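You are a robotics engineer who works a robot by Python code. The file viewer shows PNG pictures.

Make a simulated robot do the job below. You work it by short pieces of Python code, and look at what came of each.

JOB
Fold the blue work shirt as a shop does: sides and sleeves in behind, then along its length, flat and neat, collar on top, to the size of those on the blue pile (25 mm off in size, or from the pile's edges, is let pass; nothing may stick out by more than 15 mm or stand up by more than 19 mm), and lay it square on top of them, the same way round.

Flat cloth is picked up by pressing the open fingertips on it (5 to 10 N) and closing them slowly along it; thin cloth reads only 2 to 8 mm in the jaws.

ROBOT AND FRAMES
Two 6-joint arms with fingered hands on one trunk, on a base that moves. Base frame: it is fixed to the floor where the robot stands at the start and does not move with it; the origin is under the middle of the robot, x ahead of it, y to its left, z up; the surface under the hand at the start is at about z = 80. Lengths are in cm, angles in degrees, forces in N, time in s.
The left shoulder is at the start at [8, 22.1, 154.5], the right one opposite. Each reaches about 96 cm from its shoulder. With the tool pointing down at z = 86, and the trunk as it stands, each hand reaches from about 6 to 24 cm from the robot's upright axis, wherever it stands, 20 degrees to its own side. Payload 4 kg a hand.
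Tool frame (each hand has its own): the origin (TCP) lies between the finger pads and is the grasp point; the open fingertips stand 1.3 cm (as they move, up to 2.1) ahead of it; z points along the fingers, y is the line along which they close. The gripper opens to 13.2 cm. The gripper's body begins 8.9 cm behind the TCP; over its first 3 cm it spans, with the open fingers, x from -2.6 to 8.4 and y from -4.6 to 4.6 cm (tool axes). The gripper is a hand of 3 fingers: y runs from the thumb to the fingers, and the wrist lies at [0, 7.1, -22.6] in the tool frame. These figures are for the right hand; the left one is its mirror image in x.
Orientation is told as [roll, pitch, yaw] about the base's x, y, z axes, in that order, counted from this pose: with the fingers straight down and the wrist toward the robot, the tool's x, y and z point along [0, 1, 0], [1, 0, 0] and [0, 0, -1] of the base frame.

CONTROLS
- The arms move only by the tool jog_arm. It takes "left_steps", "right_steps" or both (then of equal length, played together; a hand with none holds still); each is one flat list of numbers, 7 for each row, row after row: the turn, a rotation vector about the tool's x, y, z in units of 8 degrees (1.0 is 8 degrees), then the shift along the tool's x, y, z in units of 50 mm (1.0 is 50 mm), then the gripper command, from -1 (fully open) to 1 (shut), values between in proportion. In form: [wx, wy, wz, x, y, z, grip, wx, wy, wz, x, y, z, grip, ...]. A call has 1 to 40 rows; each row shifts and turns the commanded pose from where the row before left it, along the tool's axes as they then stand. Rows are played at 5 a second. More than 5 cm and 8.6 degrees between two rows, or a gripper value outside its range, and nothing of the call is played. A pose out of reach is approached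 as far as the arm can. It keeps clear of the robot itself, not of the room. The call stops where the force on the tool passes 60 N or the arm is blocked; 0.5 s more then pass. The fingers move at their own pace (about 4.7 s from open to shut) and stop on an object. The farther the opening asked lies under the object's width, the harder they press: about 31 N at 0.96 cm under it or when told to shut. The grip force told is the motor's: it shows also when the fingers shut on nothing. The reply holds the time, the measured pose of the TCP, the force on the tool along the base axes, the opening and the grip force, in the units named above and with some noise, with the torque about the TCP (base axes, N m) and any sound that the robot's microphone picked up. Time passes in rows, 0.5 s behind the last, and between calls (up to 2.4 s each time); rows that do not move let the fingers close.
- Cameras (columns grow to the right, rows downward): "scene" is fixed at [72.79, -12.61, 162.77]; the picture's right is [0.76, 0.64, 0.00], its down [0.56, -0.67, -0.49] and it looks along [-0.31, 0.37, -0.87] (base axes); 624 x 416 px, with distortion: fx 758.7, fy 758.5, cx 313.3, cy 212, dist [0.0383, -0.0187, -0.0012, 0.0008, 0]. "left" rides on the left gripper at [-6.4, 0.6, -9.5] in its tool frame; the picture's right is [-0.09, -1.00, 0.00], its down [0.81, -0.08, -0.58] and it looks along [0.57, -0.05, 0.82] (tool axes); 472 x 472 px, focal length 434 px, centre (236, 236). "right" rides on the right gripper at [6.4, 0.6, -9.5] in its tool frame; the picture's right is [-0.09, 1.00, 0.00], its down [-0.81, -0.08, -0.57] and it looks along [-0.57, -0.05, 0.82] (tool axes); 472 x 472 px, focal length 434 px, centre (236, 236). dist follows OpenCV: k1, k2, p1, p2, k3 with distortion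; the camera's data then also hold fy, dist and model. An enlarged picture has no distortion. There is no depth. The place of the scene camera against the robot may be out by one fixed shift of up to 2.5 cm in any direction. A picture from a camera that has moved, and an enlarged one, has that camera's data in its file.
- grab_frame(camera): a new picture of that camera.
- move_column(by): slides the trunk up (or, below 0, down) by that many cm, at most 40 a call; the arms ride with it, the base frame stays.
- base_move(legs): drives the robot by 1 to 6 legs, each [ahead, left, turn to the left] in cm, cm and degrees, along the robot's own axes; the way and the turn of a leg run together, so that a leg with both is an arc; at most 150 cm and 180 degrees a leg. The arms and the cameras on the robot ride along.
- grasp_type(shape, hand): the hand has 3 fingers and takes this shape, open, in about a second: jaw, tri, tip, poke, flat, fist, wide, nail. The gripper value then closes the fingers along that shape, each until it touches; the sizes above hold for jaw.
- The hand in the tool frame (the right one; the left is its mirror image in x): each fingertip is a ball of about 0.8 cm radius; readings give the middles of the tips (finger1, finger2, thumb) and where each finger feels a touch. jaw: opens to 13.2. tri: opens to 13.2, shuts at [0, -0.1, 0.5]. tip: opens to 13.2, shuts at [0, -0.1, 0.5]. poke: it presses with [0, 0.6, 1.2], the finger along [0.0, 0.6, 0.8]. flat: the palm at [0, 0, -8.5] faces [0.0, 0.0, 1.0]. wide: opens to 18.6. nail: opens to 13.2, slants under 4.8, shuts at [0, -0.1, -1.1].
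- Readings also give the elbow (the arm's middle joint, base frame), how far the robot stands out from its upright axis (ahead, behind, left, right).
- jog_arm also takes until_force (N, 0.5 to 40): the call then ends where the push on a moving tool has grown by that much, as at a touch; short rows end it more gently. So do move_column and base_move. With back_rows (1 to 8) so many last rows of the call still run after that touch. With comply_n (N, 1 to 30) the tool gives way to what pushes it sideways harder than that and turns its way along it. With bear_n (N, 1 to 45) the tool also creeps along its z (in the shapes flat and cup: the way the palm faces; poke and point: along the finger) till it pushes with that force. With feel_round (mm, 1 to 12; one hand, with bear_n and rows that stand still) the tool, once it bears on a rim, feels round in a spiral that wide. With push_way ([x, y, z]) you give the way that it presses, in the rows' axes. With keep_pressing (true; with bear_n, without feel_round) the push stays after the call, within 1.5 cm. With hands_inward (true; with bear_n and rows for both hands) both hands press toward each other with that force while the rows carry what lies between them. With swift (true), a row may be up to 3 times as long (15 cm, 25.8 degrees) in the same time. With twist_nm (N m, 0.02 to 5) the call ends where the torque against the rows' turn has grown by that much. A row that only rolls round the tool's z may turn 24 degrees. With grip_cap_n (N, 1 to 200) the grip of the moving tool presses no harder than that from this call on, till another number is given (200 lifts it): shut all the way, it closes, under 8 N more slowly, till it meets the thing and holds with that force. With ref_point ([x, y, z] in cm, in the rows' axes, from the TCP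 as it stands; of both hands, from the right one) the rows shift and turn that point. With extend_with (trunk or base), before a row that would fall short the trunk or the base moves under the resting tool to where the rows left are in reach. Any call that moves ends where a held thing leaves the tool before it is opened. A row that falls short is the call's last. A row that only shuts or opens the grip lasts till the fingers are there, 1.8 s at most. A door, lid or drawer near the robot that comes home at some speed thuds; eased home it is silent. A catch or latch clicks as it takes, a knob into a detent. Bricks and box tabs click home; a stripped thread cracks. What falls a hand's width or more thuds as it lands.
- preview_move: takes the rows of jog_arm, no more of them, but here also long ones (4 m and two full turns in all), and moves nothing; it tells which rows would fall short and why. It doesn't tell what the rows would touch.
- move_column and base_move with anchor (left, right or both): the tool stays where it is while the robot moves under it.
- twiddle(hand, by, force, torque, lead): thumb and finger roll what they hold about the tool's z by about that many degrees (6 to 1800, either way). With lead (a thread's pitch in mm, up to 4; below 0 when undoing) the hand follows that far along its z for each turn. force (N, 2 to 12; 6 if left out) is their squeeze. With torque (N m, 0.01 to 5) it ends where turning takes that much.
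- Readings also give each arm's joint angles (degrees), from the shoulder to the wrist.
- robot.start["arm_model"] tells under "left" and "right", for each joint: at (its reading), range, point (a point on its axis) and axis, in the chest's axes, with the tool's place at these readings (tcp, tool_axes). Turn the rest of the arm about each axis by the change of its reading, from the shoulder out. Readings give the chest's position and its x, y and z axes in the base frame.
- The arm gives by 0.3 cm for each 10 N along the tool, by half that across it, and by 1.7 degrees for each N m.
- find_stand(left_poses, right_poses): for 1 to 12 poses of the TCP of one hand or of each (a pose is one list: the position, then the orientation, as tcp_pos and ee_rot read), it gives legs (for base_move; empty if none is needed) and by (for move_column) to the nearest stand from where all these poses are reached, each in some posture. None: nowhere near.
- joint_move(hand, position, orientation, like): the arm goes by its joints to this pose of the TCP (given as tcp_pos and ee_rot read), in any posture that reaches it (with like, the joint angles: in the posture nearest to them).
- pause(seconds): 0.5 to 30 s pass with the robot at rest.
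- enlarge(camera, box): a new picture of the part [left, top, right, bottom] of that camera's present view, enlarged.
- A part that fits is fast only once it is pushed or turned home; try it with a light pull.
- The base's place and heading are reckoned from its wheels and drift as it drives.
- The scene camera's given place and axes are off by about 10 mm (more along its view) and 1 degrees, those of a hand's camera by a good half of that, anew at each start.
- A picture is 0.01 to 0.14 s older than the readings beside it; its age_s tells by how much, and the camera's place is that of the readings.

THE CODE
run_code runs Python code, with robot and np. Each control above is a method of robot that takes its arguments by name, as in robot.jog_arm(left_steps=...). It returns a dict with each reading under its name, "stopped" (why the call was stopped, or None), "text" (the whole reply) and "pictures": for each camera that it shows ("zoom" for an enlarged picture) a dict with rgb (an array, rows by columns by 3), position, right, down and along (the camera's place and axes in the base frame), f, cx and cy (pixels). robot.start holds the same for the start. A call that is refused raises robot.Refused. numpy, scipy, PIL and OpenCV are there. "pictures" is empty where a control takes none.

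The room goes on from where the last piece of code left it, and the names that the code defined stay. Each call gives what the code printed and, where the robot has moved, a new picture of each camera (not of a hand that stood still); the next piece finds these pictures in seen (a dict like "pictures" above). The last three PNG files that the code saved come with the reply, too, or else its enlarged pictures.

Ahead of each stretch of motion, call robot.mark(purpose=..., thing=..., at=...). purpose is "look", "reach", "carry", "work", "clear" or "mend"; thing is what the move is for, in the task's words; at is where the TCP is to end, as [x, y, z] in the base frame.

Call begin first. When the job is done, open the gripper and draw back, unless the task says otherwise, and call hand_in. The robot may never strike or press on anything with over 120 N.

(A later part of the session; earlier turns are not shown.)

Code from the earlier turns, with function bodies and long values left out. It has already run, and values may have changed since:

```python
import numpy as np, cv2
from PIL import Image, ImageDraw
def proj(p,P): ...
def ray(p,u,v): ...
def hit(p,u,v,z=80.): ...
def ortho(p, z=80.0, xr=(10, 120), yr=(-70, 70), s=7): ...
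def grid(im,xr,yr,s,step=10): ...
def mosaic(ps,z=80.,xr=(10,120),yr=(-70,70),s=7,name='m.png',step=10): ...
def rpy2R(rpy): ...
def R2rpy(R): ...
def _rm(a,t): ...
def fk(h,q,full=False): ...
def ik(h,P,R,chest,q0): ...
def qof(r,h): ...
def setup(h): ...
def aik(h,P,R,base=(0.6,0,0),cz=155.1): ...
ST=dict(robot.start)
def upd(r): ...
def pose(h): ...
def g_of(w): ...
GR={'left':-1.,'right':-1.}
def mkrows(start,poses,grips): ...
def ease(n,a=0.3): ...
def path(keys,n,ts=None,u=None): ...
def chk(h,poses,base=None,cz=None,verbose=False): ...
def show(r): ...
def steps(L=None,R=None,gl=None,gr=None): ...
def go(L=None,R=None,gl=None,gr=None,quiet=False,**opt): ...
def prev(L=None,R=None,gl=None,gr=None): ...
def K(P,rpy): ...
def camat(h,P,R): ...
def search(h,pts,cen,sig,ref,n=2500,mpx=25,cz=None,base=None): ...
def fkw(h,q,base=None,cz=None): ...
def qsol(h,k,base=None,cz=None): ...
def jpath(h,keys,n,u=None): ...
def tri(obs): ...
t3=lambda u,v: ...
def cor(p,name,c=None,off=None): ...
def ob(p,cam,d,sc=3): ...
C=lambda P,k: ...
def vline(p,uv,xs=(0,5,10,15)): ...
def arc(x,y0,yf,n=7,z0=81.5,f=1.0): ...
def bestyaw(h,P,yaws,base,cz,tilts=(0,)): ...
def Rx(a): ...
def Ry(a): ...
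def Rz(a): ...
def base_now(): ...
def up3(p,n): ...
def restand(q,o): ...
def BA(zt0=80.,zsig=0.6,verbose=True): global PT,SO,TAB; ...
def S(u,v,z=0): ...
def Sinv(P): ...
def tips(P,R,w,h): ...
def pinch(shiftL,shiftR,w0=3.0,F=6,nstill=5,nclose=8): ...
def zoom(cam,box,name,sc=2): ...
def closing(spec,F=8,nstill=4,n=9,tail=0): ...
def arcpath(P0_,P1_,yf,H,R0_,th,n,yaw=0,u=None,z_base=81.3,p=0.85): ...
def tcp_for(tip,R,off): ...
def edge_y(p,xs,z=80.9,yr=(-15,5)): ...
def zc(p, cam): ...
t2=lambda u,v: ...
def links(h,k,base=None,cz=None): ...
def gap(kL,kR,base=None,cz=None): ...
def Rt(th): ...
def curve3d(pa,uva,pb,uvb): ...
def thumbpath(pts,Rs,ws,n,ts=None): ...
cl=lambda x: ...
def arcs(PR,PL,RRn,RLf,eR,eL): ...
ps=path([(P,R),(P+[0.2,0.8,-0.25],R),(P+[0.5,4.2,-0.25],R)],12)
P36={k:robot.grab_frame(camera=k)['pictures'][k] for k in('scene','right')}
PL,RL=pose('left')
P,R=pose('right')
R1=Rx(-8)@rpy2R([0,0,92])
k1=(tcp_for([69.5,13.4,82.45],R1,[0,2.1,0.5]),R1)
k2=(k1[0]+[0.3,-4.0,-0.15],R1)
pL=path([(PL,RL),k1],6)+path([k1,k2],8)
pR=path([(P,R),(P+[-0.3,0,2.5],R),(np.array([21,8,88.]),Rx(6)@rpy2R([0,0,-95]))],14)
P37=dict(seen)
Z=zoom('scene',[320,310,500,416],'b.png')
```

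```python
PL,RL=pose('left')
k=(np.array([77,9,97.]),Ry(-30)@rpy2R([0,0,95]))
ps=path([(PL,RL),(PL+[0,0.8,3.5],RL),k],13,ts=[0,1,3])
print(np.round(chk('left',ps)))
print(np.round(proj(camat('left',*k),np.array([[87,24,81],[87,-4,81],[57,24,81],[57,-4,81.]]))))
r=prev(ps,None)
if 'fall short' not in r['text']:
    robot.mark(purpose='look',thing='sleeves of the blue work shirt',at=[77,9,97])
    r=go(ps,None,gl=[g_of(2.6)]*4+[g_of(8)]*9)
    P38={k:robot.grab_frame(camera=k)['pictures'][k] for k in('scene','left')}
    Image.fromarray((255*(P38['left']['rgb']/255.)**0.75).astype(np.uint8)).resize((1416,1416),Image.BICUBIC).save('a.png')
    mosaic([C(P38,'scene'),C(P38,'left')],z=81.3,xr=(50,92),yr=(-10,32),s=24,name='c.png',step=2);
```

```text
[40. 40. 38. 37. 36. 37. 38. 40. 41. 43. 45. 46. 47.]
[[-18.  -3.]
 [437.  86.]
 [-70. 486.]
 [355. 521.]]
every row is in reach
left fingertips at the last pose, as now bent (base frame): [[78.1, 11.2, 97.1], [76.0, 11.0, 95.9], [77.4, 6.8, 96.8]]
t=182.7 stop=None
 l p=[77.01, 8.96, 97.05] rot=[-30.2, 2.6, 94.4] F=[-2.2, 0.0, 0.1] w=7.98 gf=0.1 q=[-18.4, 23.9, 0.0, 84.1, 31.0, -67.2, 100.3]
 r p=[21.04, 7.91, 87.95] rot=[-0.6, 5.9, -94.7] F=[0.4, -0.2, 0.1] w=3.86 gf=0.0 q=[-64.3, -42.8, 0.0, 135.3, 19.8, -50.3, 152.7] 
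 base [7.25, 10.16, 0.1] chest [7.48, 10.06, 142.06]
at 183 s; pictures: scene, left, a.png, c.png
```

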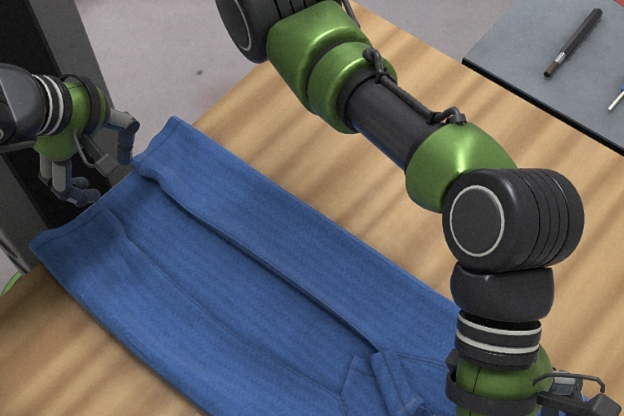

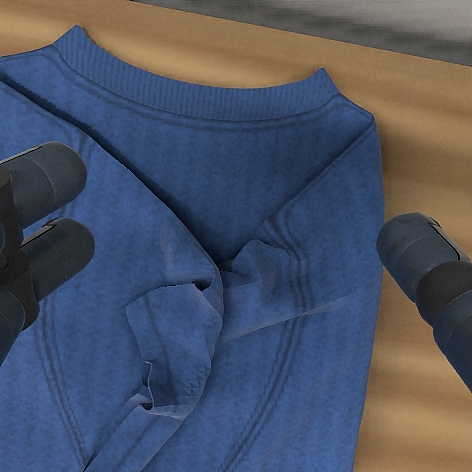

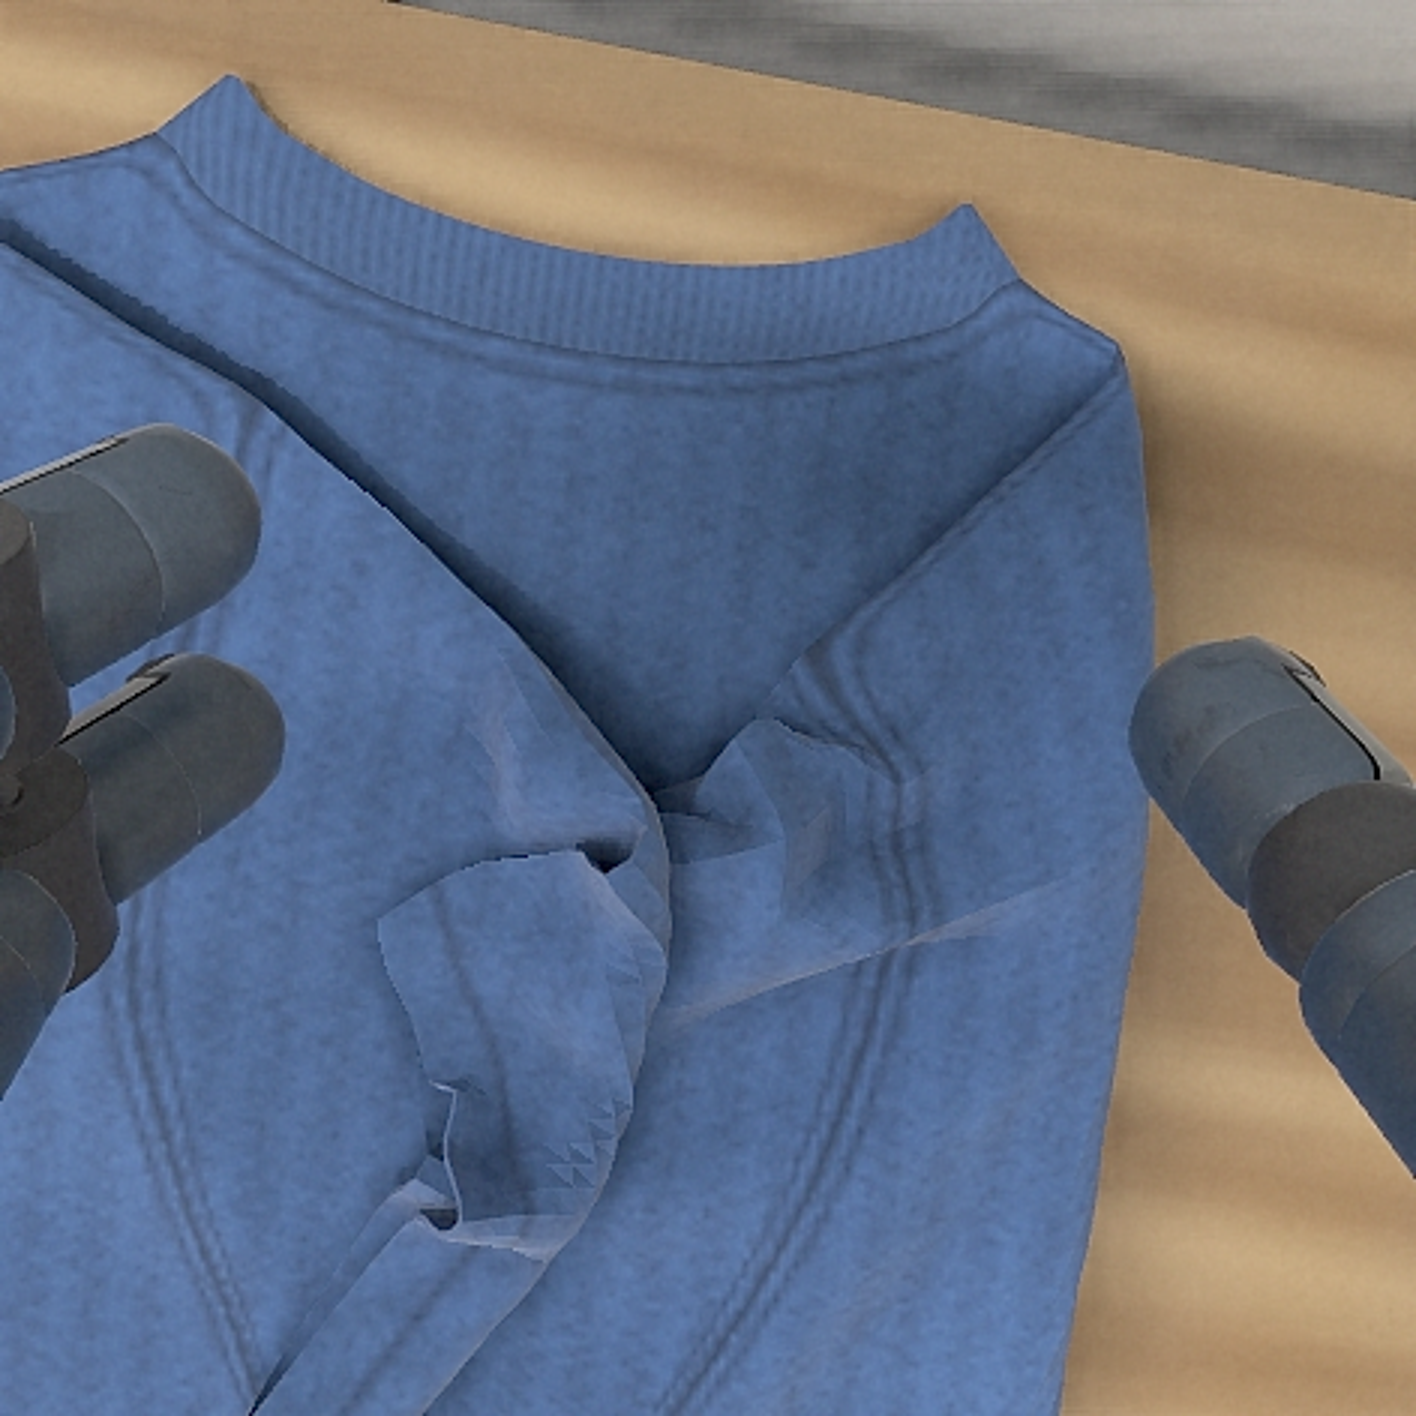

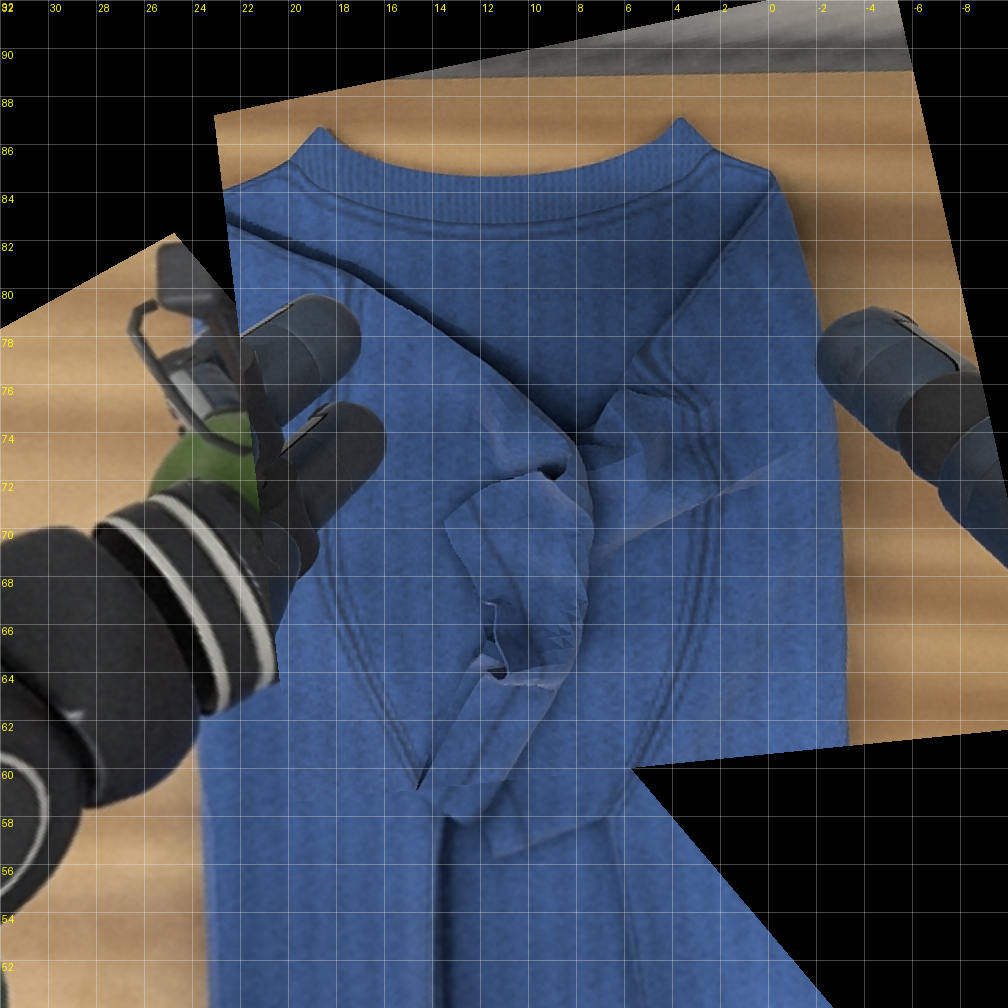

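```python
a,b=C(P37,'left'),C(P38,'left')
for n,u,v in(('pleat',(360,1115),(455,1224)),('pleat2',(272,1040),(410,1182)),('topfold',(485,350),(583,851)),('loop',(738,600),(665,965)),('rcrumple',(1100,3),(770,718)),('rcr2',(793,388),(790,900))):
    X,e=tri([(a,t3(*u)),(b,t3(*v))]); print(n,np.round(X,2),e)
X,e=tri([(cor(Z,'scene'),t2(355,358)),(a,t3(235,1365))]); print('lipcorner',np.round(X,2),e)
for uv in((230,74),(968,204),(1117,348),(378,918)): print(np.round(hit(b,*t3(*uv),80.4),2),np.round(hit(b,*t3(*uv),82),2))
```

```text
pleat [65.15 10.72 83.83] [[-5.1, -0.2], [2.5, 0.5]]
pleat2 [65.55 11.7  83.15] [[-7.0, -0.8], [3.3, 1.0]]
topfold [72.42  9.53 81.48] [[2.2, 0.4], [-0.9, -0.2]]
loop [70.51  7.32 82.34] [[-4.5, 1.5], [2.0, -0.6]]
rcrumple [76.05  6.59 85.25] [[1.2, -4.3], [-0.3, 1.0]]
rcr2 [70.68  4.75 76.7 ] [[21.0, -4.8], [-10.9, 2.1]]
lipcorner [57.91 12.37 82.49] [[1.8, -2.6], [2.6, -0.9]]
[87.02 18.99 80.4 ] [86.51 18.5  82.  ]
[87.42  3.43 80.4 ] [86.88  3.82 82.  ]
[85.03 -0.44 80.4 ] [84.63  0.17 82.  ]
[70.1  13.61 80.4 ] [70.54 13.42 82.  ]
at 183 s; pictures: none, as the robot has not moved
```

```python
Rb=Ry(-28)@rpy2R([0,0,97])
ks=[pose('left'),(np.array([72.5,5.6,87.5]),Rb),(np.array([71.4,5.2,83.6]),Rb),(np.array([73.2,4.6,82.95]),Rb),(np.array([79.0,0.9,82.75]),Rb),(np.array([79.0,1.2,86]),Rb),(np.array([75,7,92]),Rb)]
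ps=path(ks,38,ts=[0,2.4,3.6,4.4,7.2,8.1,9.6])
print(np.round(chk('left',ps)))
r=prev(ps,None,gl=g_of(0.8))
if 'fall short' not in r['text']:
    robot.mark(purpose='mend',thing='right shoulder of the blue work shirt',at=[79,0.9,82.75])
    r=go(ps,None,gl=[g_of(0.8)]*31+[g_of(3.4)]*7)
    P39={k:robot.grab_frame(camera=k)['pictures'][k] for k in('scene','left')}
    mosaic([C(P39,'scene'),C(P39,'left')],z=81.3,xr=(50,92),yr=(-10,32),s=24,name='c.png',step=2);
```

```text
[48. 49. 50. 51. 52. 53. 55. 56. 58. 59. 61. 62. 62. 60. 59. 57. 54. 52.
 50. 47. 43. 40. 36. 33. 30. 27. 26. 28. 32. 36. 40. 44. 49. 54. 59. 57.
 55. 54.]
every row is in reach
left fingertips at the last pose, as now bent (base frame): [[75.8, 11.9, 91.8], [73.7, 11.5, 90.7], [75.7, 2.2, 91.9]]
t=190.8 stop=None
 l p=[74.98, 7.0, 92.01] rot=[-27.9, 3.1, 96.1] F=[-1.5, 0.0, -0.1] w=3.48 gf=0.0 q=[-21.0, 21.7, 0.0, 79.7, 30.7, -60.8, 101.8]
 r p=[21.04, 7.91, 87.95] rot=[-0.6, 5.9, -94.7] F=[0.3, -0.2, 0.1] w=3.86 gf=0.1 q=[-64.3, -42.8, 0.0, 135.3, 19.8, -50.3, 152.6] 
 base [7.25, 10.16, 0.1] chest [7.46, 10.07, 142.06]
at 191 s; pictures: scene, left, c.png
```

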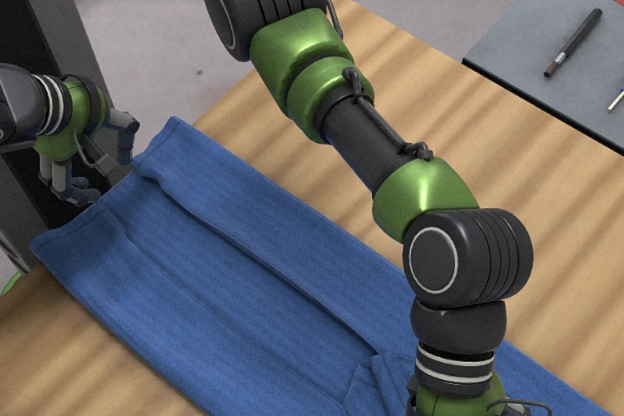

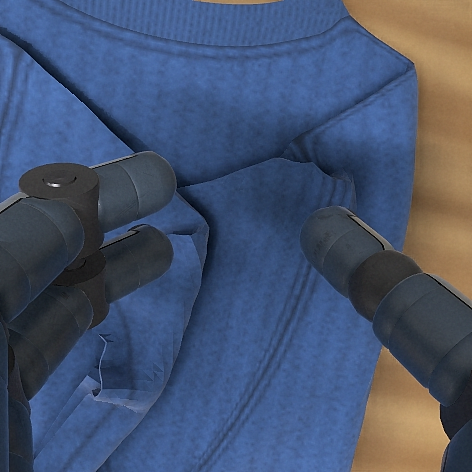

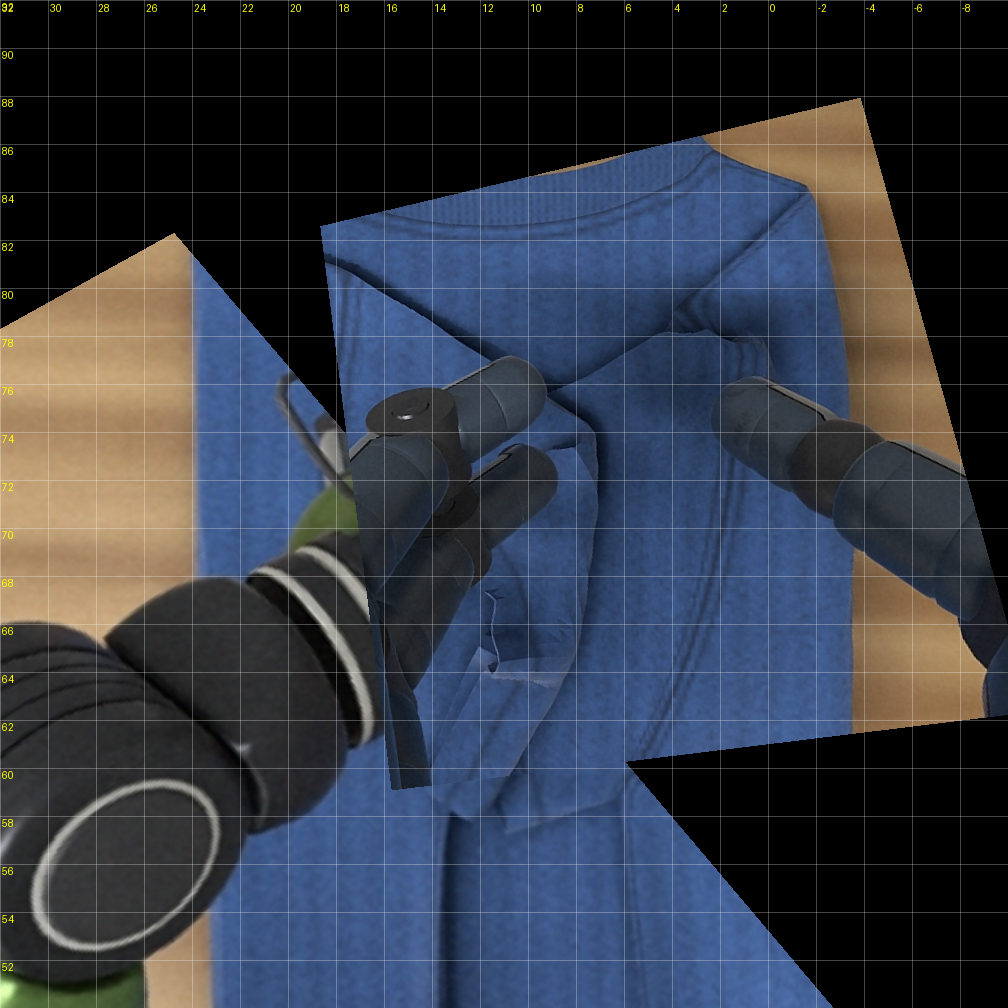

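```python
Rg=rpy2R([0,0,93]); k=(np.array([65.6,11.0,83.35]),Rg)
ps=path([pose('left'),(np.array([66.3,10.8,87.0]),Rg),k],12,ts=[0,2,3])+[k]*8
gs=[g_of(3.2)]*12+[g_of(w) for w in(2.6,2.0,1.4,.7,0,0,0,0)]
print(chk('left',ps).min())
robot.mark(purpose='mend',thing='hem of the left sleeve of the blue work shirt',at=[65.6,11,83.35])
r=go(ps,None,gl=gs)
```

```text
31.23138812484939
t=196.4 stop=None
 l p=[65.55, 10.97, 83.38] rot=[0.2, 0.3, 92.9] F=[-1.1, -0.5, 1.2] w=0.24 gf=30.2 q=[-16.1, 22.1, 0.0, 69.7, 38.6, -79.5, 105.6]
 r p=[21.04, 7.92, 87.95] rot=[-0.6, 5.9, -94.7] F=[0.2, 0.0, 0.0] w=3.86 gf=0.1 q=[-64.3, -42.8, 0.0, 135.3, 19.8, -50.3, 152.7] 
 base [7.25, 10.16, 0.1] chest [7.47, 10.07, 142.06]
at 196 s; pictures: scene, left
```

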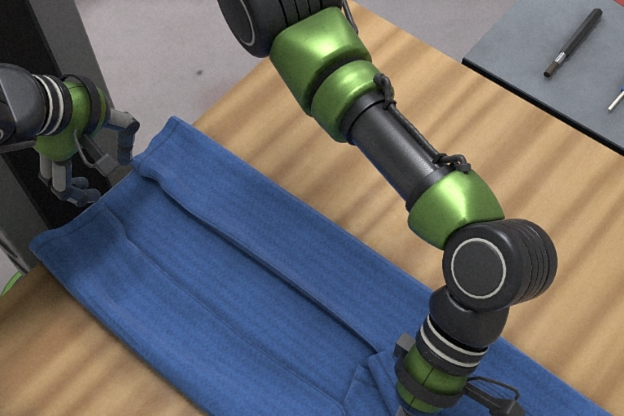

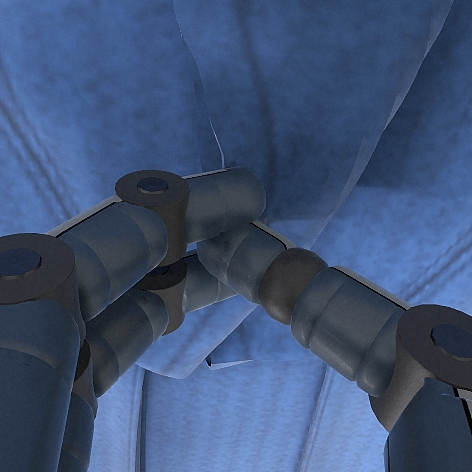

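```python
PL,RL=pose('left')
k0=(np.array([66.2,11.2,84.6]),Rg); k=(np.array([66.6,11.2,82.35]),Rg)
ps=path([(PL,RL),k0],3)+[k0]*4+path([k0,k],5)
robot.mark(purpose='mend',thing='hem of the left sleeve of the blue work shirt',at=[66.6,11.2,82.35])
r=go(ps,None,gl=[1,g_of(1.5)]+[g_of(3.6)]*10)
P40={'left':robot.grab_frame(camera='left')['pictures']['left']}
Image.fromarray((255*(P40['left']['rgb']/255.)**0.75).astype(np.uint8)).resize((944,944),Image.BICUBIC).save('a.png')
```

```text
t=199.2 stop=None
 l p=[66.52, 11.25, 82.4] rot=[0.1, -0.5, 92.9] F=[-0.9, -0.2, 1.5] w=3.64 gf=0.0 q=[-15.8, 24.0, 0.0, 65.3, 38.2, -77.9, 103.9]
 r p=[21.04, 7.91, 87.95] rot=[-0.6, 5.9, -94.7] F=[0.4, -0.1, 0.1] w=3.86 gf=0.0 q=[-64.3, -42.8, 0.0, 135.3, 19.8, -50.3, 152.7] 
 base [7.25, 10.16, 0.1] chest [7.47, 10.07, 142.06]
at 199 s; pictures: scene, left, a.png
```

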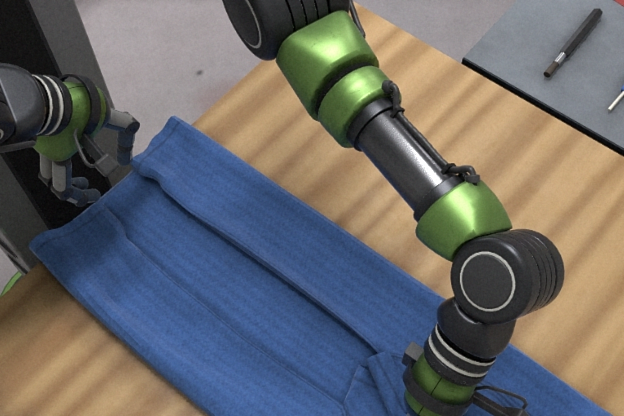

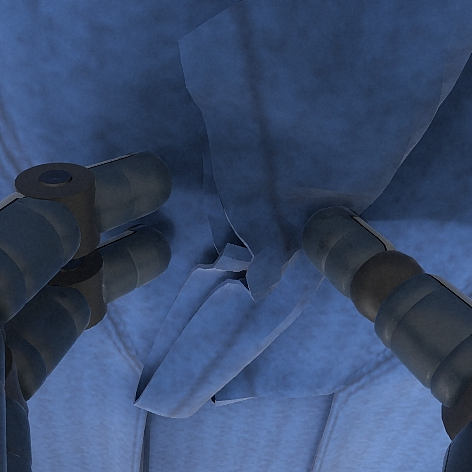

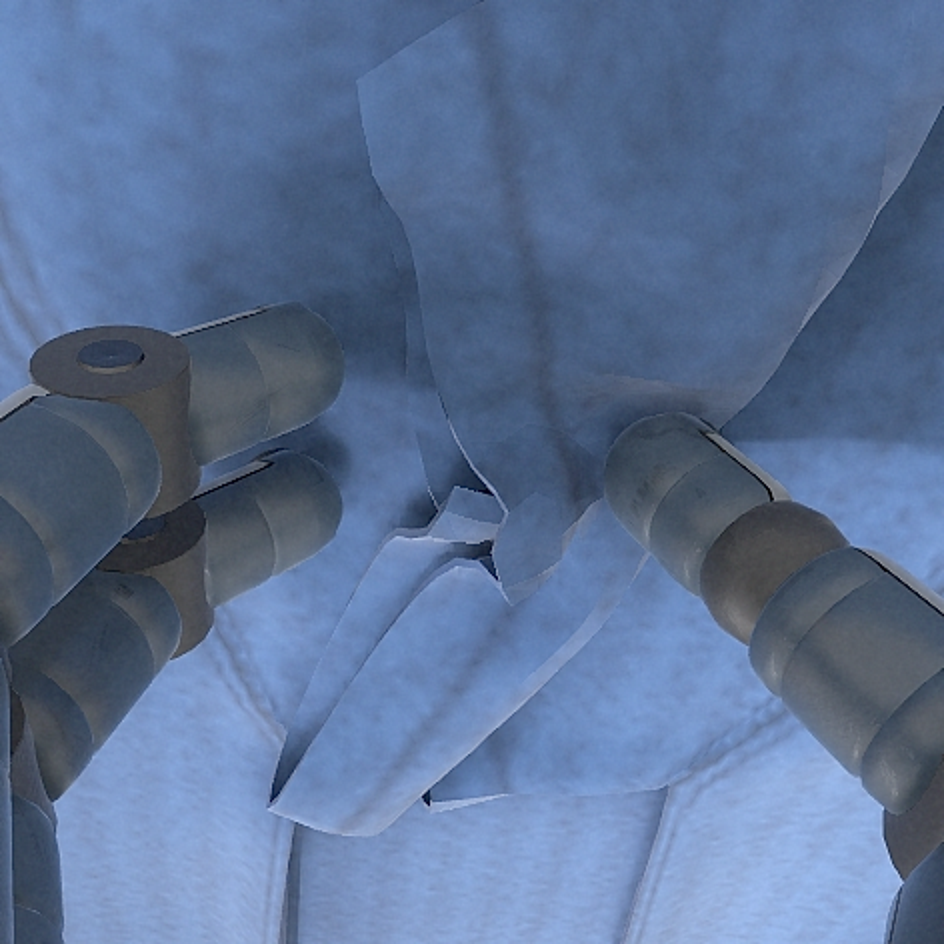

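```python
def fingerpath(pts,Rs,ws,n,ts=None):
    ks=[(np.array(p,float),R) for p,R in zip(pts,Rs)]
    pp=path(ks,n,ts); ww=np.interp(np.arange(n),np.linspace(0,n-1,len(ws)),ws)
    return [(p-R@np.array([0,w/2+.8,.5]),R) for (p,R),w in zip(pp,ww)],[g_of(w) for w in ww]
PL,RL=pose('left'); f0=PL+RL@np.array([0,2.6,.5]); print(f0)
R1=Rx(-22)@rpy2R([0,0,86])
ps,gs=fingerpath([f0,[67.3,13.7,81.85],[67.4,12.2,81.85],[67.4,10.6,82.0]],[RL,R1,R1,R1],[3.6,3.6],14,ts=[0,1.4,2.3,3.2])
print(chk('left',ps).min())
robot.mark(purpose='mend',thing='hem of the left sleeve of the blue work shirt',at=list(np.round(ps[-1][0],1)))
r=go(ps,None,gl=gs)
```

```text
[66.38737107 13.85088498 81.92270879]
31.256104507648033
t=202.4 stop=None
 l p=[67.28, 8.46, 83.35] rot=[-1.7, 21.9, 86.2] F=[-1.6, -0.3, 1.0] w=3.68 gf=0.1 q=[-9.9, 25.6, 0.0, 57.0, 62.7, -80.2, 85.0]
 r p=[21.04, 7.92, 87.95] rot=[-0.6, 5.9, -94.7] F=[0.3, -0.1, -0.1] w=3.86 gf=0.1 q=[-64.3, -42.8, 0.0, 135.3, 19.8, -50.3, 152.7] 
 base [7.25, 10.16, 0.1] chest [7.48, 10.09, 142.06]
at 202 s; pictures: scene, left
```

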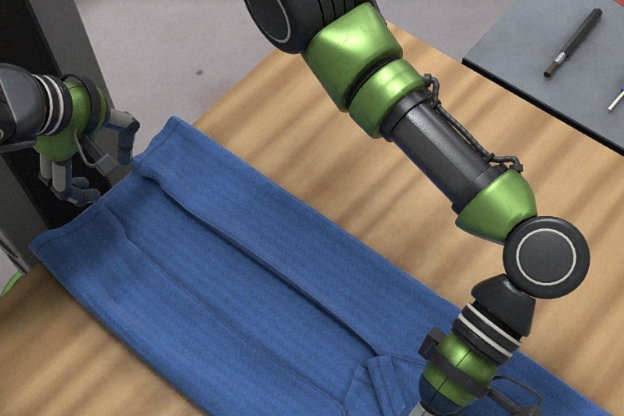

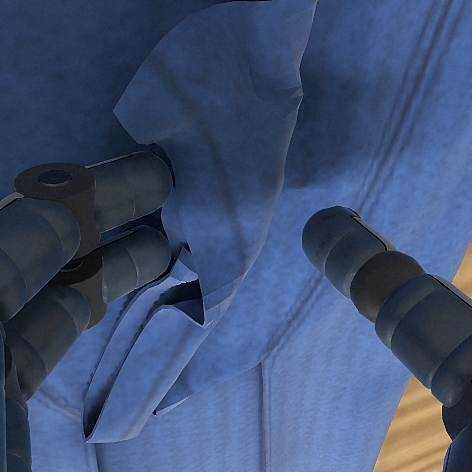

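```python
PL,RL=pose('left'); f0=PL+RL@np.array([0,2.6,.5])
ps,gs=fingerpath([f0,[67.4,8.3,82.5],[67.3,5.6,82.8]],[RL,RL,RL],[3.6,3.6],11)
robot.mark(purpose='mend',thing='hem of the left sleeve of the blue work shirt',at=list(np.round(ps[-1][0],1)))
r=go(ps,None,gl=gs)
```

```text
t=204.9 stop=None
 l p=[67.1, 3.37, 84.31] rot=[-1.6, 21.9, 86.2] F=[-1.6, -0.7, 0.9] w=3.68 gf=0.0 q=[-15.2, 27.0, 0.0, 56.3, 62.7, -75.8, 88.1]
 r p=[21.05, 7.91, 87.95] rot=[-0.6, 5.9, -94.7] F=[0.2, -0.4, 0.0] w=3.86 gf=0.1 q=[-64.3, -42.8, 0.0, 135.3, 19.7, -50.3, 152.7] 
 base [7.25, 10.16, 0.1] chest [7.48, 10.06, 142.06]
at 205 s; pictures: scene, left
```

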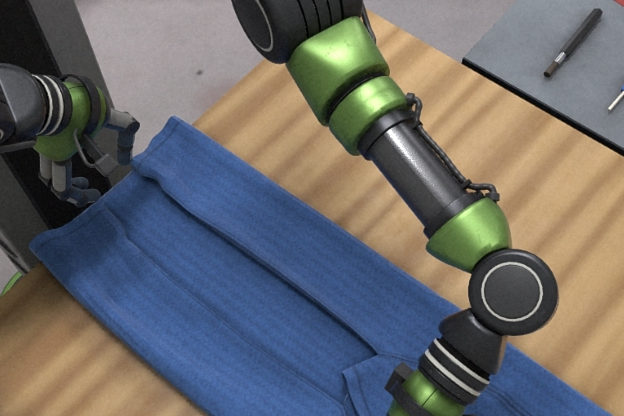

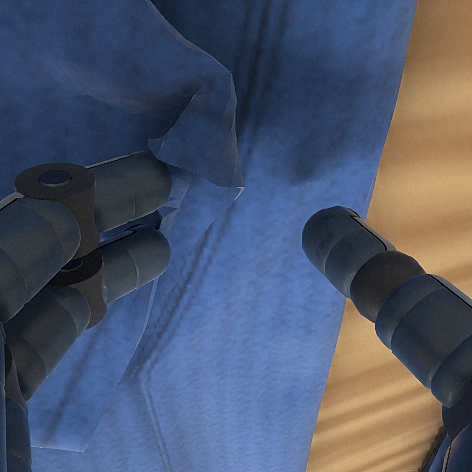

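```python
PL,RL=pose('left'); f0=PL+RL@np.array([0,2.6,.5])
R2=Ry(-22)@rpy2R([0,0,98])
ps,gs=fingerpath([f0,[68.0,2.0,82.7],[68.3,0.8,84.5],[69,7,91],[70,12.5,95]],[RL,RL,RL,Rx(-8)@Ry(-10)@rpy2R([0,0,92]),R2],[3.6,3.6,3.6,6,8],22,ts=[0,2.4,3.4,5,6.2])
print(chk('left',ps).min())
robot.mark(purpose='clear',thing='left sleeve of the blue work shirt',at=list(np.round(ps[-1][0],1)))
r=go(ps,None,gl=gs)
P41={k:robot.grab_frame(camera=k)['pictures'][k] for k in('scene','left')}
mosaic([C(P41,'scene'),C(P41,'left')],z=81.2,xr=(12,92),yr=(-10,32),s=16,name='c.png',step=2);
```

```text
36.20818869371526
t=210.1 stop=None
 l p=[70.44, 7.74, 95.74] rot=[-21.7, 3.3, 97.1] F=[-1.9, -0.7, -0.1] w=7.82 gf=0.1 q=[-21.0, 18.8, 0.0, 92.0, 29.6, -72.8, 111.3]
 r p=[21.05, 7.91, 87.95] rot=[-0.6, 5.9, -94.7] F=[0.2, 0.1, -0.2] w=3.86 gf=0.0 q=[-64.2, -42.8, 0.0, 135.3, 19.8, -50.4, 152.6] 
 base [7.25, 10.16, 0.1] chest [7.46, 10.06, 142.06]
at 210 s; pictures: scene, left, c.png
```

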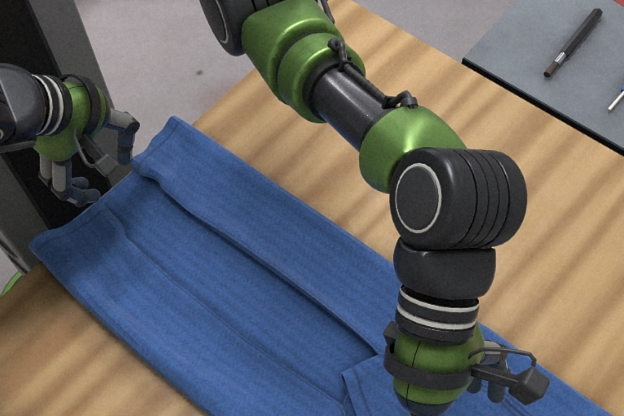

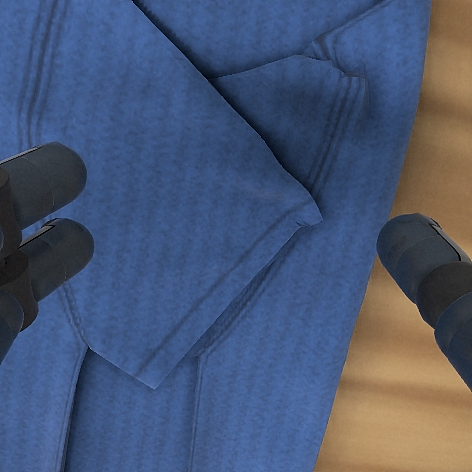

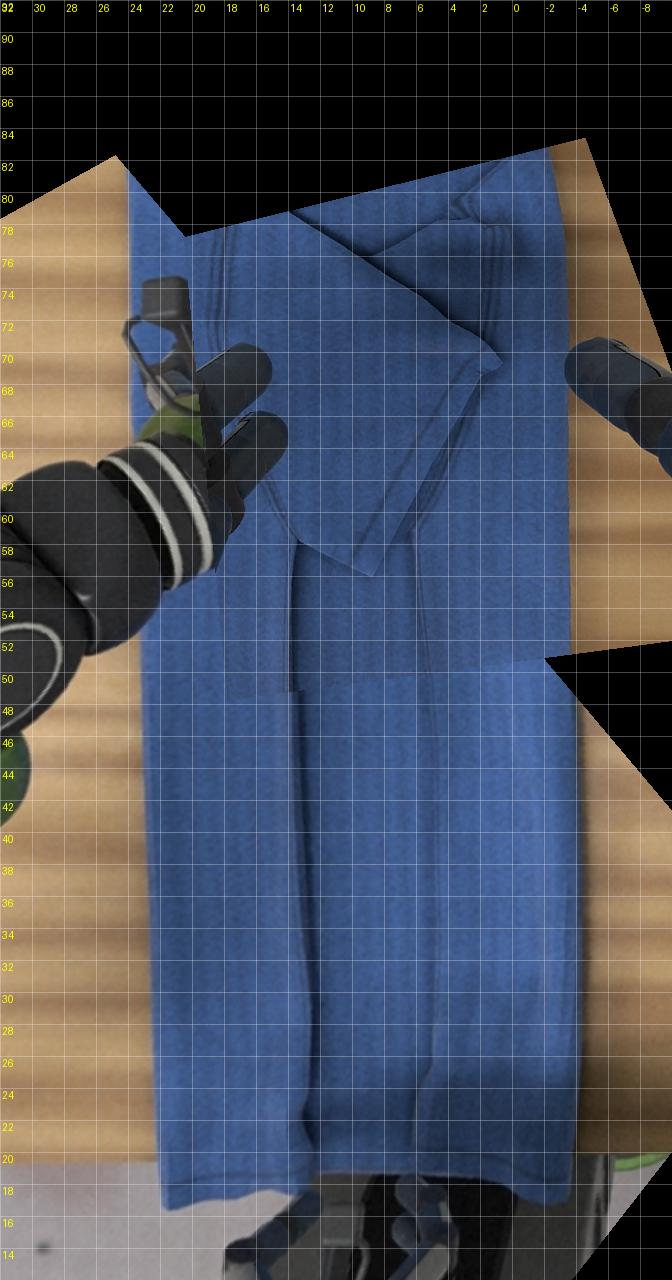

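```python
def track(h,poses,bases,czs,q0=None):
    """continuous IK along poses; returns Q, margins (also to the wrist singularity)"""
    Q=[];M=[]
    for (P,R),b,cz in zip(poses,bases,czs):
        ss=aik(h,P,R,b,cz-0.55)
        if not ss: Q.append(np.full(6,np.nan)); M.append(-99); continue
        if q0 is None: q,m=max([s_ for s_ in ss if s_[0][4]<0],key=lambda t:t[1])
        else:
            q,m=min(ss,key=lambda t:np.abs(t[0]-q0).sum())
            if np.abs(q-q0).max()>150: m=-50
        m=min(m,abs(q[4])-12); Q.append(q);M.append(m);q0=q
    return np.array(Q),np.array(M)
res=[]
for psi in(165,155,145,135):
  for th in(30,40,50):
    for bx in(-25,-35,-45):
      for cz in(110,118,126,134,142):
        Rs=rpy2R([0,th,psi])
        Q,M=track('left',[(np.array([18,19.5,80.8]),Rs),(np.array([12,19.5,82]),Rs)],[(bx,9.5,0)]*2,[cz]*2)
        res.append((round(M.min(),1),psi,th,bx,cz,np.round(Q[0]).tolist()))
res.sort(key=lambda t:-t[0])
for r_ in res[:14]: print(r_)
print()
res=[]
for psi in(165,155,145,135):
    for bx in(-12,-6,0,6):
      for cz in(118,126,134,142):
        Rs=Ry(72)@rpy2R([0,40,psi])
        Q,M=track('left',[(np.array([49,21,83]),Rs),(np.array([44,21,94]),Ry(-15)@Rs)],[(bx,9.5,0)]*2,[cz]*2)
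        res.append((round(M.min(),1),psi,bx,cz,np.round(Q[0]).tolist()))
res.sort(key=lambda t:-t[0])
for psi in(165,155,145,135):
    for r_ in [x for x in res if x[1]==psi][:4]: print(r_)
```

```text
(np.float64(41.4), 135, 50, -35, 142, [6.0, -8.0, 80.0, 104.0, -53.0, 68.0])
(np.float64(40.3), 135, 50, -45, 142, [5.0, 8.0, 62.0, 106.0, -53.0, 65.0])
(np.float64(39.7), 135, 30, -45, 134, [0.0, 8.0, 88.0, 58.0, -52.0, 116.0])
(np.float64(39.4), 135, 50, -35, 134, [6.0, -11.0, 97.0, 93.0, -51.0, 85.0])
(np.float64(38.4), 135, 50, -45, 126, [5.0, 3.0, 96.0, 82.0, -50.0, 102.0])
(np.float64(37.9), 135, 50, -45, 134, [5.0, 4.0, 81.0, 94.0, -50.0, 84.0])
(np.float64(36.9), 135, 40, -45, 134, [3.0, 5.0, 86.0, 75.0, -49.0, 101.0])
(np.float64(36.2), 135, 40, -45, 126, [3.0, 6.0, 99.0, 65.0, -53.0, 117.0])
(np.float64(35.8), 135, 40, -35, 142, [4.0, -8.0, 87.0, 86.0, -48.0, 84.0])
(np.float64(35.2), 135, 50, -25, 142, [9.0, -22.0, 92.0, 104.0, -57.0, 66.0])
(np.float64(35.0), 135, 40, -35, 134, [4.0, -10.0, 102.0, 75.0, -50.0, 102.0])
(np.float64(34.8), 135, 40, -45, 142, [3.0, 8.0, 69.0, 88.0, -47.0, 82.0])
(np.float64(34.7), 135, 30, -45, 126, [0.0, 9.0, 100.0, 51.0, -59.0, 129.0])
(np.float64(34.4), 135, 30, -35, 142, [0.0, -7.0, 91.0, 67.0, -46.0, 102.0])

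(np.float64(-0.5), 165, 6, 134, [-7.0, 7.0, 103.0, 14.0, -101.0, -172.0])
(np.float64(-1.3), 165, -6, 126, [-6.0, 29.0, 86.0, 14.0, -105.0, -173.0])
(np.float64(-2.1), 165, 0, 134, [-6.0, 16.0, 91.0, 14.0, -98.0, -174.0])
(np.float64(-3.2), 165, -12, 126, [-5.0, 38.0, 69.0, 14.0, -98.0, -175.0])
(np.float64(-2.9), 155, 0, 126, [-3.0, 19.0, 98.0, 26.0, -108.0, -173.0])
(np.float64(-3.2), 155, -12, 118, [-2.0, 42.0, 75.0, 26.0, -107.0, -174.0])
(np.float64(-3.9), 155, -6, 126, [-2.0, 28.0, 84.0, 25.0, -103.0, -176.0])
(np.float64(-5.0), 155, -12, 142, [-2.0, 42.0, 33.0, 26.0, -70.0, 168.0])
(np.float64(-0.7), 145, -6, 142, [1.0, 28.0, 55.0, 35.0, -80.0, 165.0])
(np.float64(-1.8), 145, 0, 142, [1.0, 17.0, 72.0, 35.0, -85.0, 168.0])
(np.float64(-2.1), 145, 6, 142, [1.0, 7.0, 85.0, 35.0, -88.0, 170.0])
(np.float64(-2.7), 145, 6, 126, [1.0, 11.0, 108.0, 37.0, -109.0, -174.0])
(np.float64(5.5), 135, -6, 142, [4.0, 32.0, 45.0, 45.0, -81.0, 156.0])
(np.float64(4.2), 135, 0, 142, [4.0, 19.0, 66.0, 44.0, -86.0, 161.0])
(np.float64(4.1), 135, 6, 142, [5.0, 8.0, 80.0, 44.0, -89.0, 163.0])
(np.float64(-0.6), 135, -12, 134, [3.0, 42.0, 41.0, 45.0, -84.0, 160.0])
at 210 s; pictures: none, as the robot has not moved
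```

```python
def Rh(h,pitch,lean=12,yaw=0):
    sg=1 if h=='left' else -1
    return Ry(pitch)@Rx(-sg*lean)@rpy2R([0,0,sg*yaw])
print(np.round(Rh('left',-45)[:,2],2))
for name,P,pitches in(('grip',[18,18.3,81],(-50,)),('apex',[16,18.3,113],(-45,-60,-75)),('mid',[33,18.3,99],(-30,-45)),('end',[50,18.3,83],(-5,-15,-25))):
  for pt in pitches:
    print(name,pt)
    for cz in(158,150,142,134):
        print('   ',cz,[ (bx,int(chk('left',[(np.array(P,float),Rh('left',pt))],(bx,9.3,0),cz)[0])) for bx in(-45,-38,-30,-22,-15,-8,0,7)])
```

```text
[ 0.69 -0.21 -0.69]
grip -50
    158 [(-45, 7), (-38, 38), (-30, 54), (-22, 50), (-15, 42), (-8, 35), (0, 16), (7, 13)]
    150 [(-45, 48), (-38, 49), (-30, 49), (-22, 44), (-15, 35), (-8, 28), (0, 6), (7, 3)]
    142 [(-45, 37), (-38, 35), (-30, 36), (-22, 34), (-15, 29), (-8, 23), (0, 5), (7, -99)]
    134 [(-45, 23), (-38, 22), (-30, 22), (-22, 21), (-15, 15), (-8, 11), (0, 5), (7, -99)]
apex -45
    158 [(-45, 4), (-38, 2), (-30, 2), (-22, 5), (-15, 1), (-8, -99), (0, -99), (7, -99)]
    150 [(-45, -7), (-38, -11), (-30, -13), (-22, -99), (-15, -99), (-8, -99), (0, -99), (7, -99)]
    142 [(-45, -19), (-38, -24), (-30, -29), (-22, -99), (-15, -99), (-8, -99), (0, -99), (7, -99)]
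    134 [(-45, -30), (-38, -37), (-30, -45), (-22, -99), (-15, -99), (-8, -99), (0, -99), (7, -99)]
apex -60
    158 [(-45, 22), (-38, 22), (-30, 15), (-22, 7), (-15, 3), (-8, 1), (0, -99), (7, -99)]
    150 [(-45, 9), (-38, 7), (-30, 5), (-22, -99), (-15, -99), (-8, -99), (0, -99), (7, -99)]
    142 [(-45, -3), (-38, -7), (-30, -99), (-22, -99), (-15, -99), (-8, -99), (0, -99), (7, -99)]
    134 [(-45, -16), (-38, -22), (-30, -99), (-22, -99), (-15, -99), (-8, -99), (0, -99), (7, -99)]
apex -75
    158 [(-45, 37), (-38, 27), (-30, 18), (-22, 12), (-15, 9), (-8, -99), (0, -99), (7, -99)]
    150 [(-45, 27), (-38, 16), (-30, 6), (-22, -99), (-15, -99), (-8, -99), (0, -99), (7, -99)]
    142 [(-45, 16), (-38, 8), (-30, -99), (-22, -99), (-15, -99), (-8, -99), (0, -99), (7, -99)]
    134 [(-45, 2), (-38, -2), (-30, -99), (-22, -99), (-15, -99), (-8, -99), (0, -99), (7, -99)]
mid -30
    158 [(-45, -99), (-38, 23), (-30, 13), (-22, 9), (-15, 7), (-8, 8), (0, 12), (7, 19)]
    150 [(-45, 9), (-38, 8), (-30, 0), (-22, -3), (-15, -5), (-8, -4), (0, 0), (7, 6)]
    142 [(-45, 8), (-38, -2), (-30, -10), (-22, -15), (-15, -18), (-8, -18), (0, -16), (7, -99)]
    134 [(-45, -2), (-38, -13), (-30, -21), (-22, -27), (-15, -31), (-8, -34), (0, -99), (7, -99)]
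mid -45
    158 [(-45, 15), (-38, 34), (-30, 27), (-22, 25), (-15, 25), (-8, 28), (0, 25), (7, 21)]
    150 [(-45, 29), (-38, 20), (-30, 14), (-22, 12), (-15, 12), (-8, 14), (0, 11), (7, 7)]
    142 [(-45, 16), (-38, 8), (-30, 2), (-22, 0), (-15, -1), (-8, 0), (0, 0), (7, -99)]
    134 [(-45, 5), (-38, -2), (-30, -9), (-22, -14), (-15, -16), (-8, -17), (0, -99), (7, -99)]
end -5
    158 [(-45, -99), (-38, -99), (-30, -99), (-22, -99), (-15, -99), (-8, -99), (0, 20), (7, 13)]
    150 [(-45, -99), (-38, -99), (-30, -99), (-22, -99), (-15, -99), (-8, 14), (0, 1), (7, -1)]
    142 [(-45, -99), (-38, -99), (-30, -99), (-22, -99), (-15, -99), (-8, -5), (0, -12), (7, -14)]
    134 [(-45, -99), (-38, -99), (-30, -99), (-22, -99), (-15, -8), (-8, -18), (0, -24), (7, -26)]
end -15
    158 [(-45, -99), (-38, -99), (-30, -99), (-22, -99), (-15, -99), (-8, -99), (0, 23), (7, 20)]
    150 [(-45, -99), (-38, -99), (-30, -99), (-22, -99), (-15, -99), (-8, 14), (0, 7), (7, 5)]
    142 [(-45, -99), (-38, -99), (-30, -99), (-22, -99), (-15, 8), (-8, 0), (0, -5), (7, -6)]
    134 [(-45, -99), (-38, -99), (-30, -99), (-22, 10), (-15, -6), (-8, -13), (0, -17), (7, -19)]
end -25
    158 [(-45, -99), (-38, -99), (-30, -99), (-22, -99), (-15, -99), (-8, 22), (0, 31), (7, 29)]
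    150 [(-45, -99), (-38, -99), (-30, -99), (-22, -99), (-15, 25), (-8, 20), (0, 16), (7, 15)]
    142 [(-45, -99), (-38, -99), (-30, -99), (-22, 12), (-15, 12), (-8, 6), (0, 3), (7, 2)]
    134 [(-45, -99), (-38, -99), (-30, -99), (-22, 8), (-15, -1), (-8, -6), (0, -9), (7, -10)]
at 210 s; pictures: none, as the robot has not moved
```

```python
import inspect
print(GR)
print({k:(v if not isinstance(v,(dict,str)) else type(v)) for k,v in ST.items()})
pics={k:robot.grab_frame(camera=k)['pictures'][k] for k in ['scene','left','right']}
from PIL import Image
for k in pics: Image.fromarray(pics[k]['rgb']).save(f'now_{k}.png')
```

```text
{'left': -0.21212121212121215, 'right': 0.3939393939393939}
{'stopped': None, 'text': <class 'str'>, 'clock': 210.1, 'left_tcp_pos': [70.44, 7.74, 95.74], 'left_ee_rot': [-21.7, 3.3, 97.1], 'left_wrist_force': [-1.9, -0.7, -0.1], 'left_moment': [0.12, -0.29, 0.03], 'left_gripper_width': 7.82, 'left_grip_force': 0.1, 'left_shape': <class 'str'>, 'left_fingertips': [[-1.21, 4.83, 0.53], [1.27, 4.84, 0.5], [0.05, -4.97, 0.47]], 'left_joint angles': [-21.0, 18.8, 0.0, 92.0, 29.6, -72.8, 111.3], 'left_elbow': [29.8, 26.8, 107.8], 'right_tcp_pos': [21.05, 7.91, 87.95], 'right_ee_rot': [-0.6, 5.9, -94.7], 'right_wrist_force': [0.2, 0.1, -0.2], 'right_moment': [0.0, 0.03, 0.01], 'right_gripper_width': 3.86, 'right_grip_force': 0.0, 'right_shape': <class 'str'>, 'right_fingertips': [[1.17, 2.67, 0.5], [-1.26, 2.69, 0.53], [0.03, -2.88, 0.39]], 'right_joint angles': [-64.2, -42.8, 0.0, 135.3, 19.8, -50.4, 152.6], 'right_elbow': [5.6, -32.4, 112.0], 'trunk travel left (down, up)': [-67.3, 16.7], 'robot x, y, heading': [7.25, 10.16, 0.1], 'stands out': [67.0, 29.0, 31.0, 51.0], 'chest position': [7.46, 10.06, 142.06], 'chest axes': [[1.0, 0.0058, -0.0014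], [-0.0058, 1.0, 0.0008], [0.0014, -0.0008, 1.0]], 'pictures': <class 'dict'>, 'arm_model': <class 'dict'>, "left joints allow a turn about the tool's z of": [70.0, -50.0], "right joints allow a turn about the tool's z of": [10.0, -90.0], 'stopped in row 14 (left hand)': <class 'str'>, 'left_mean force': [-1.13, -0.21, 1.15], 'right_mean force': [0.27, -0.09, 0.03], 'stopped in row 4 (right hand)': <class 'str'>}
at 210 s; pictures: now_scene.png, now_left.png, now_right.png
```

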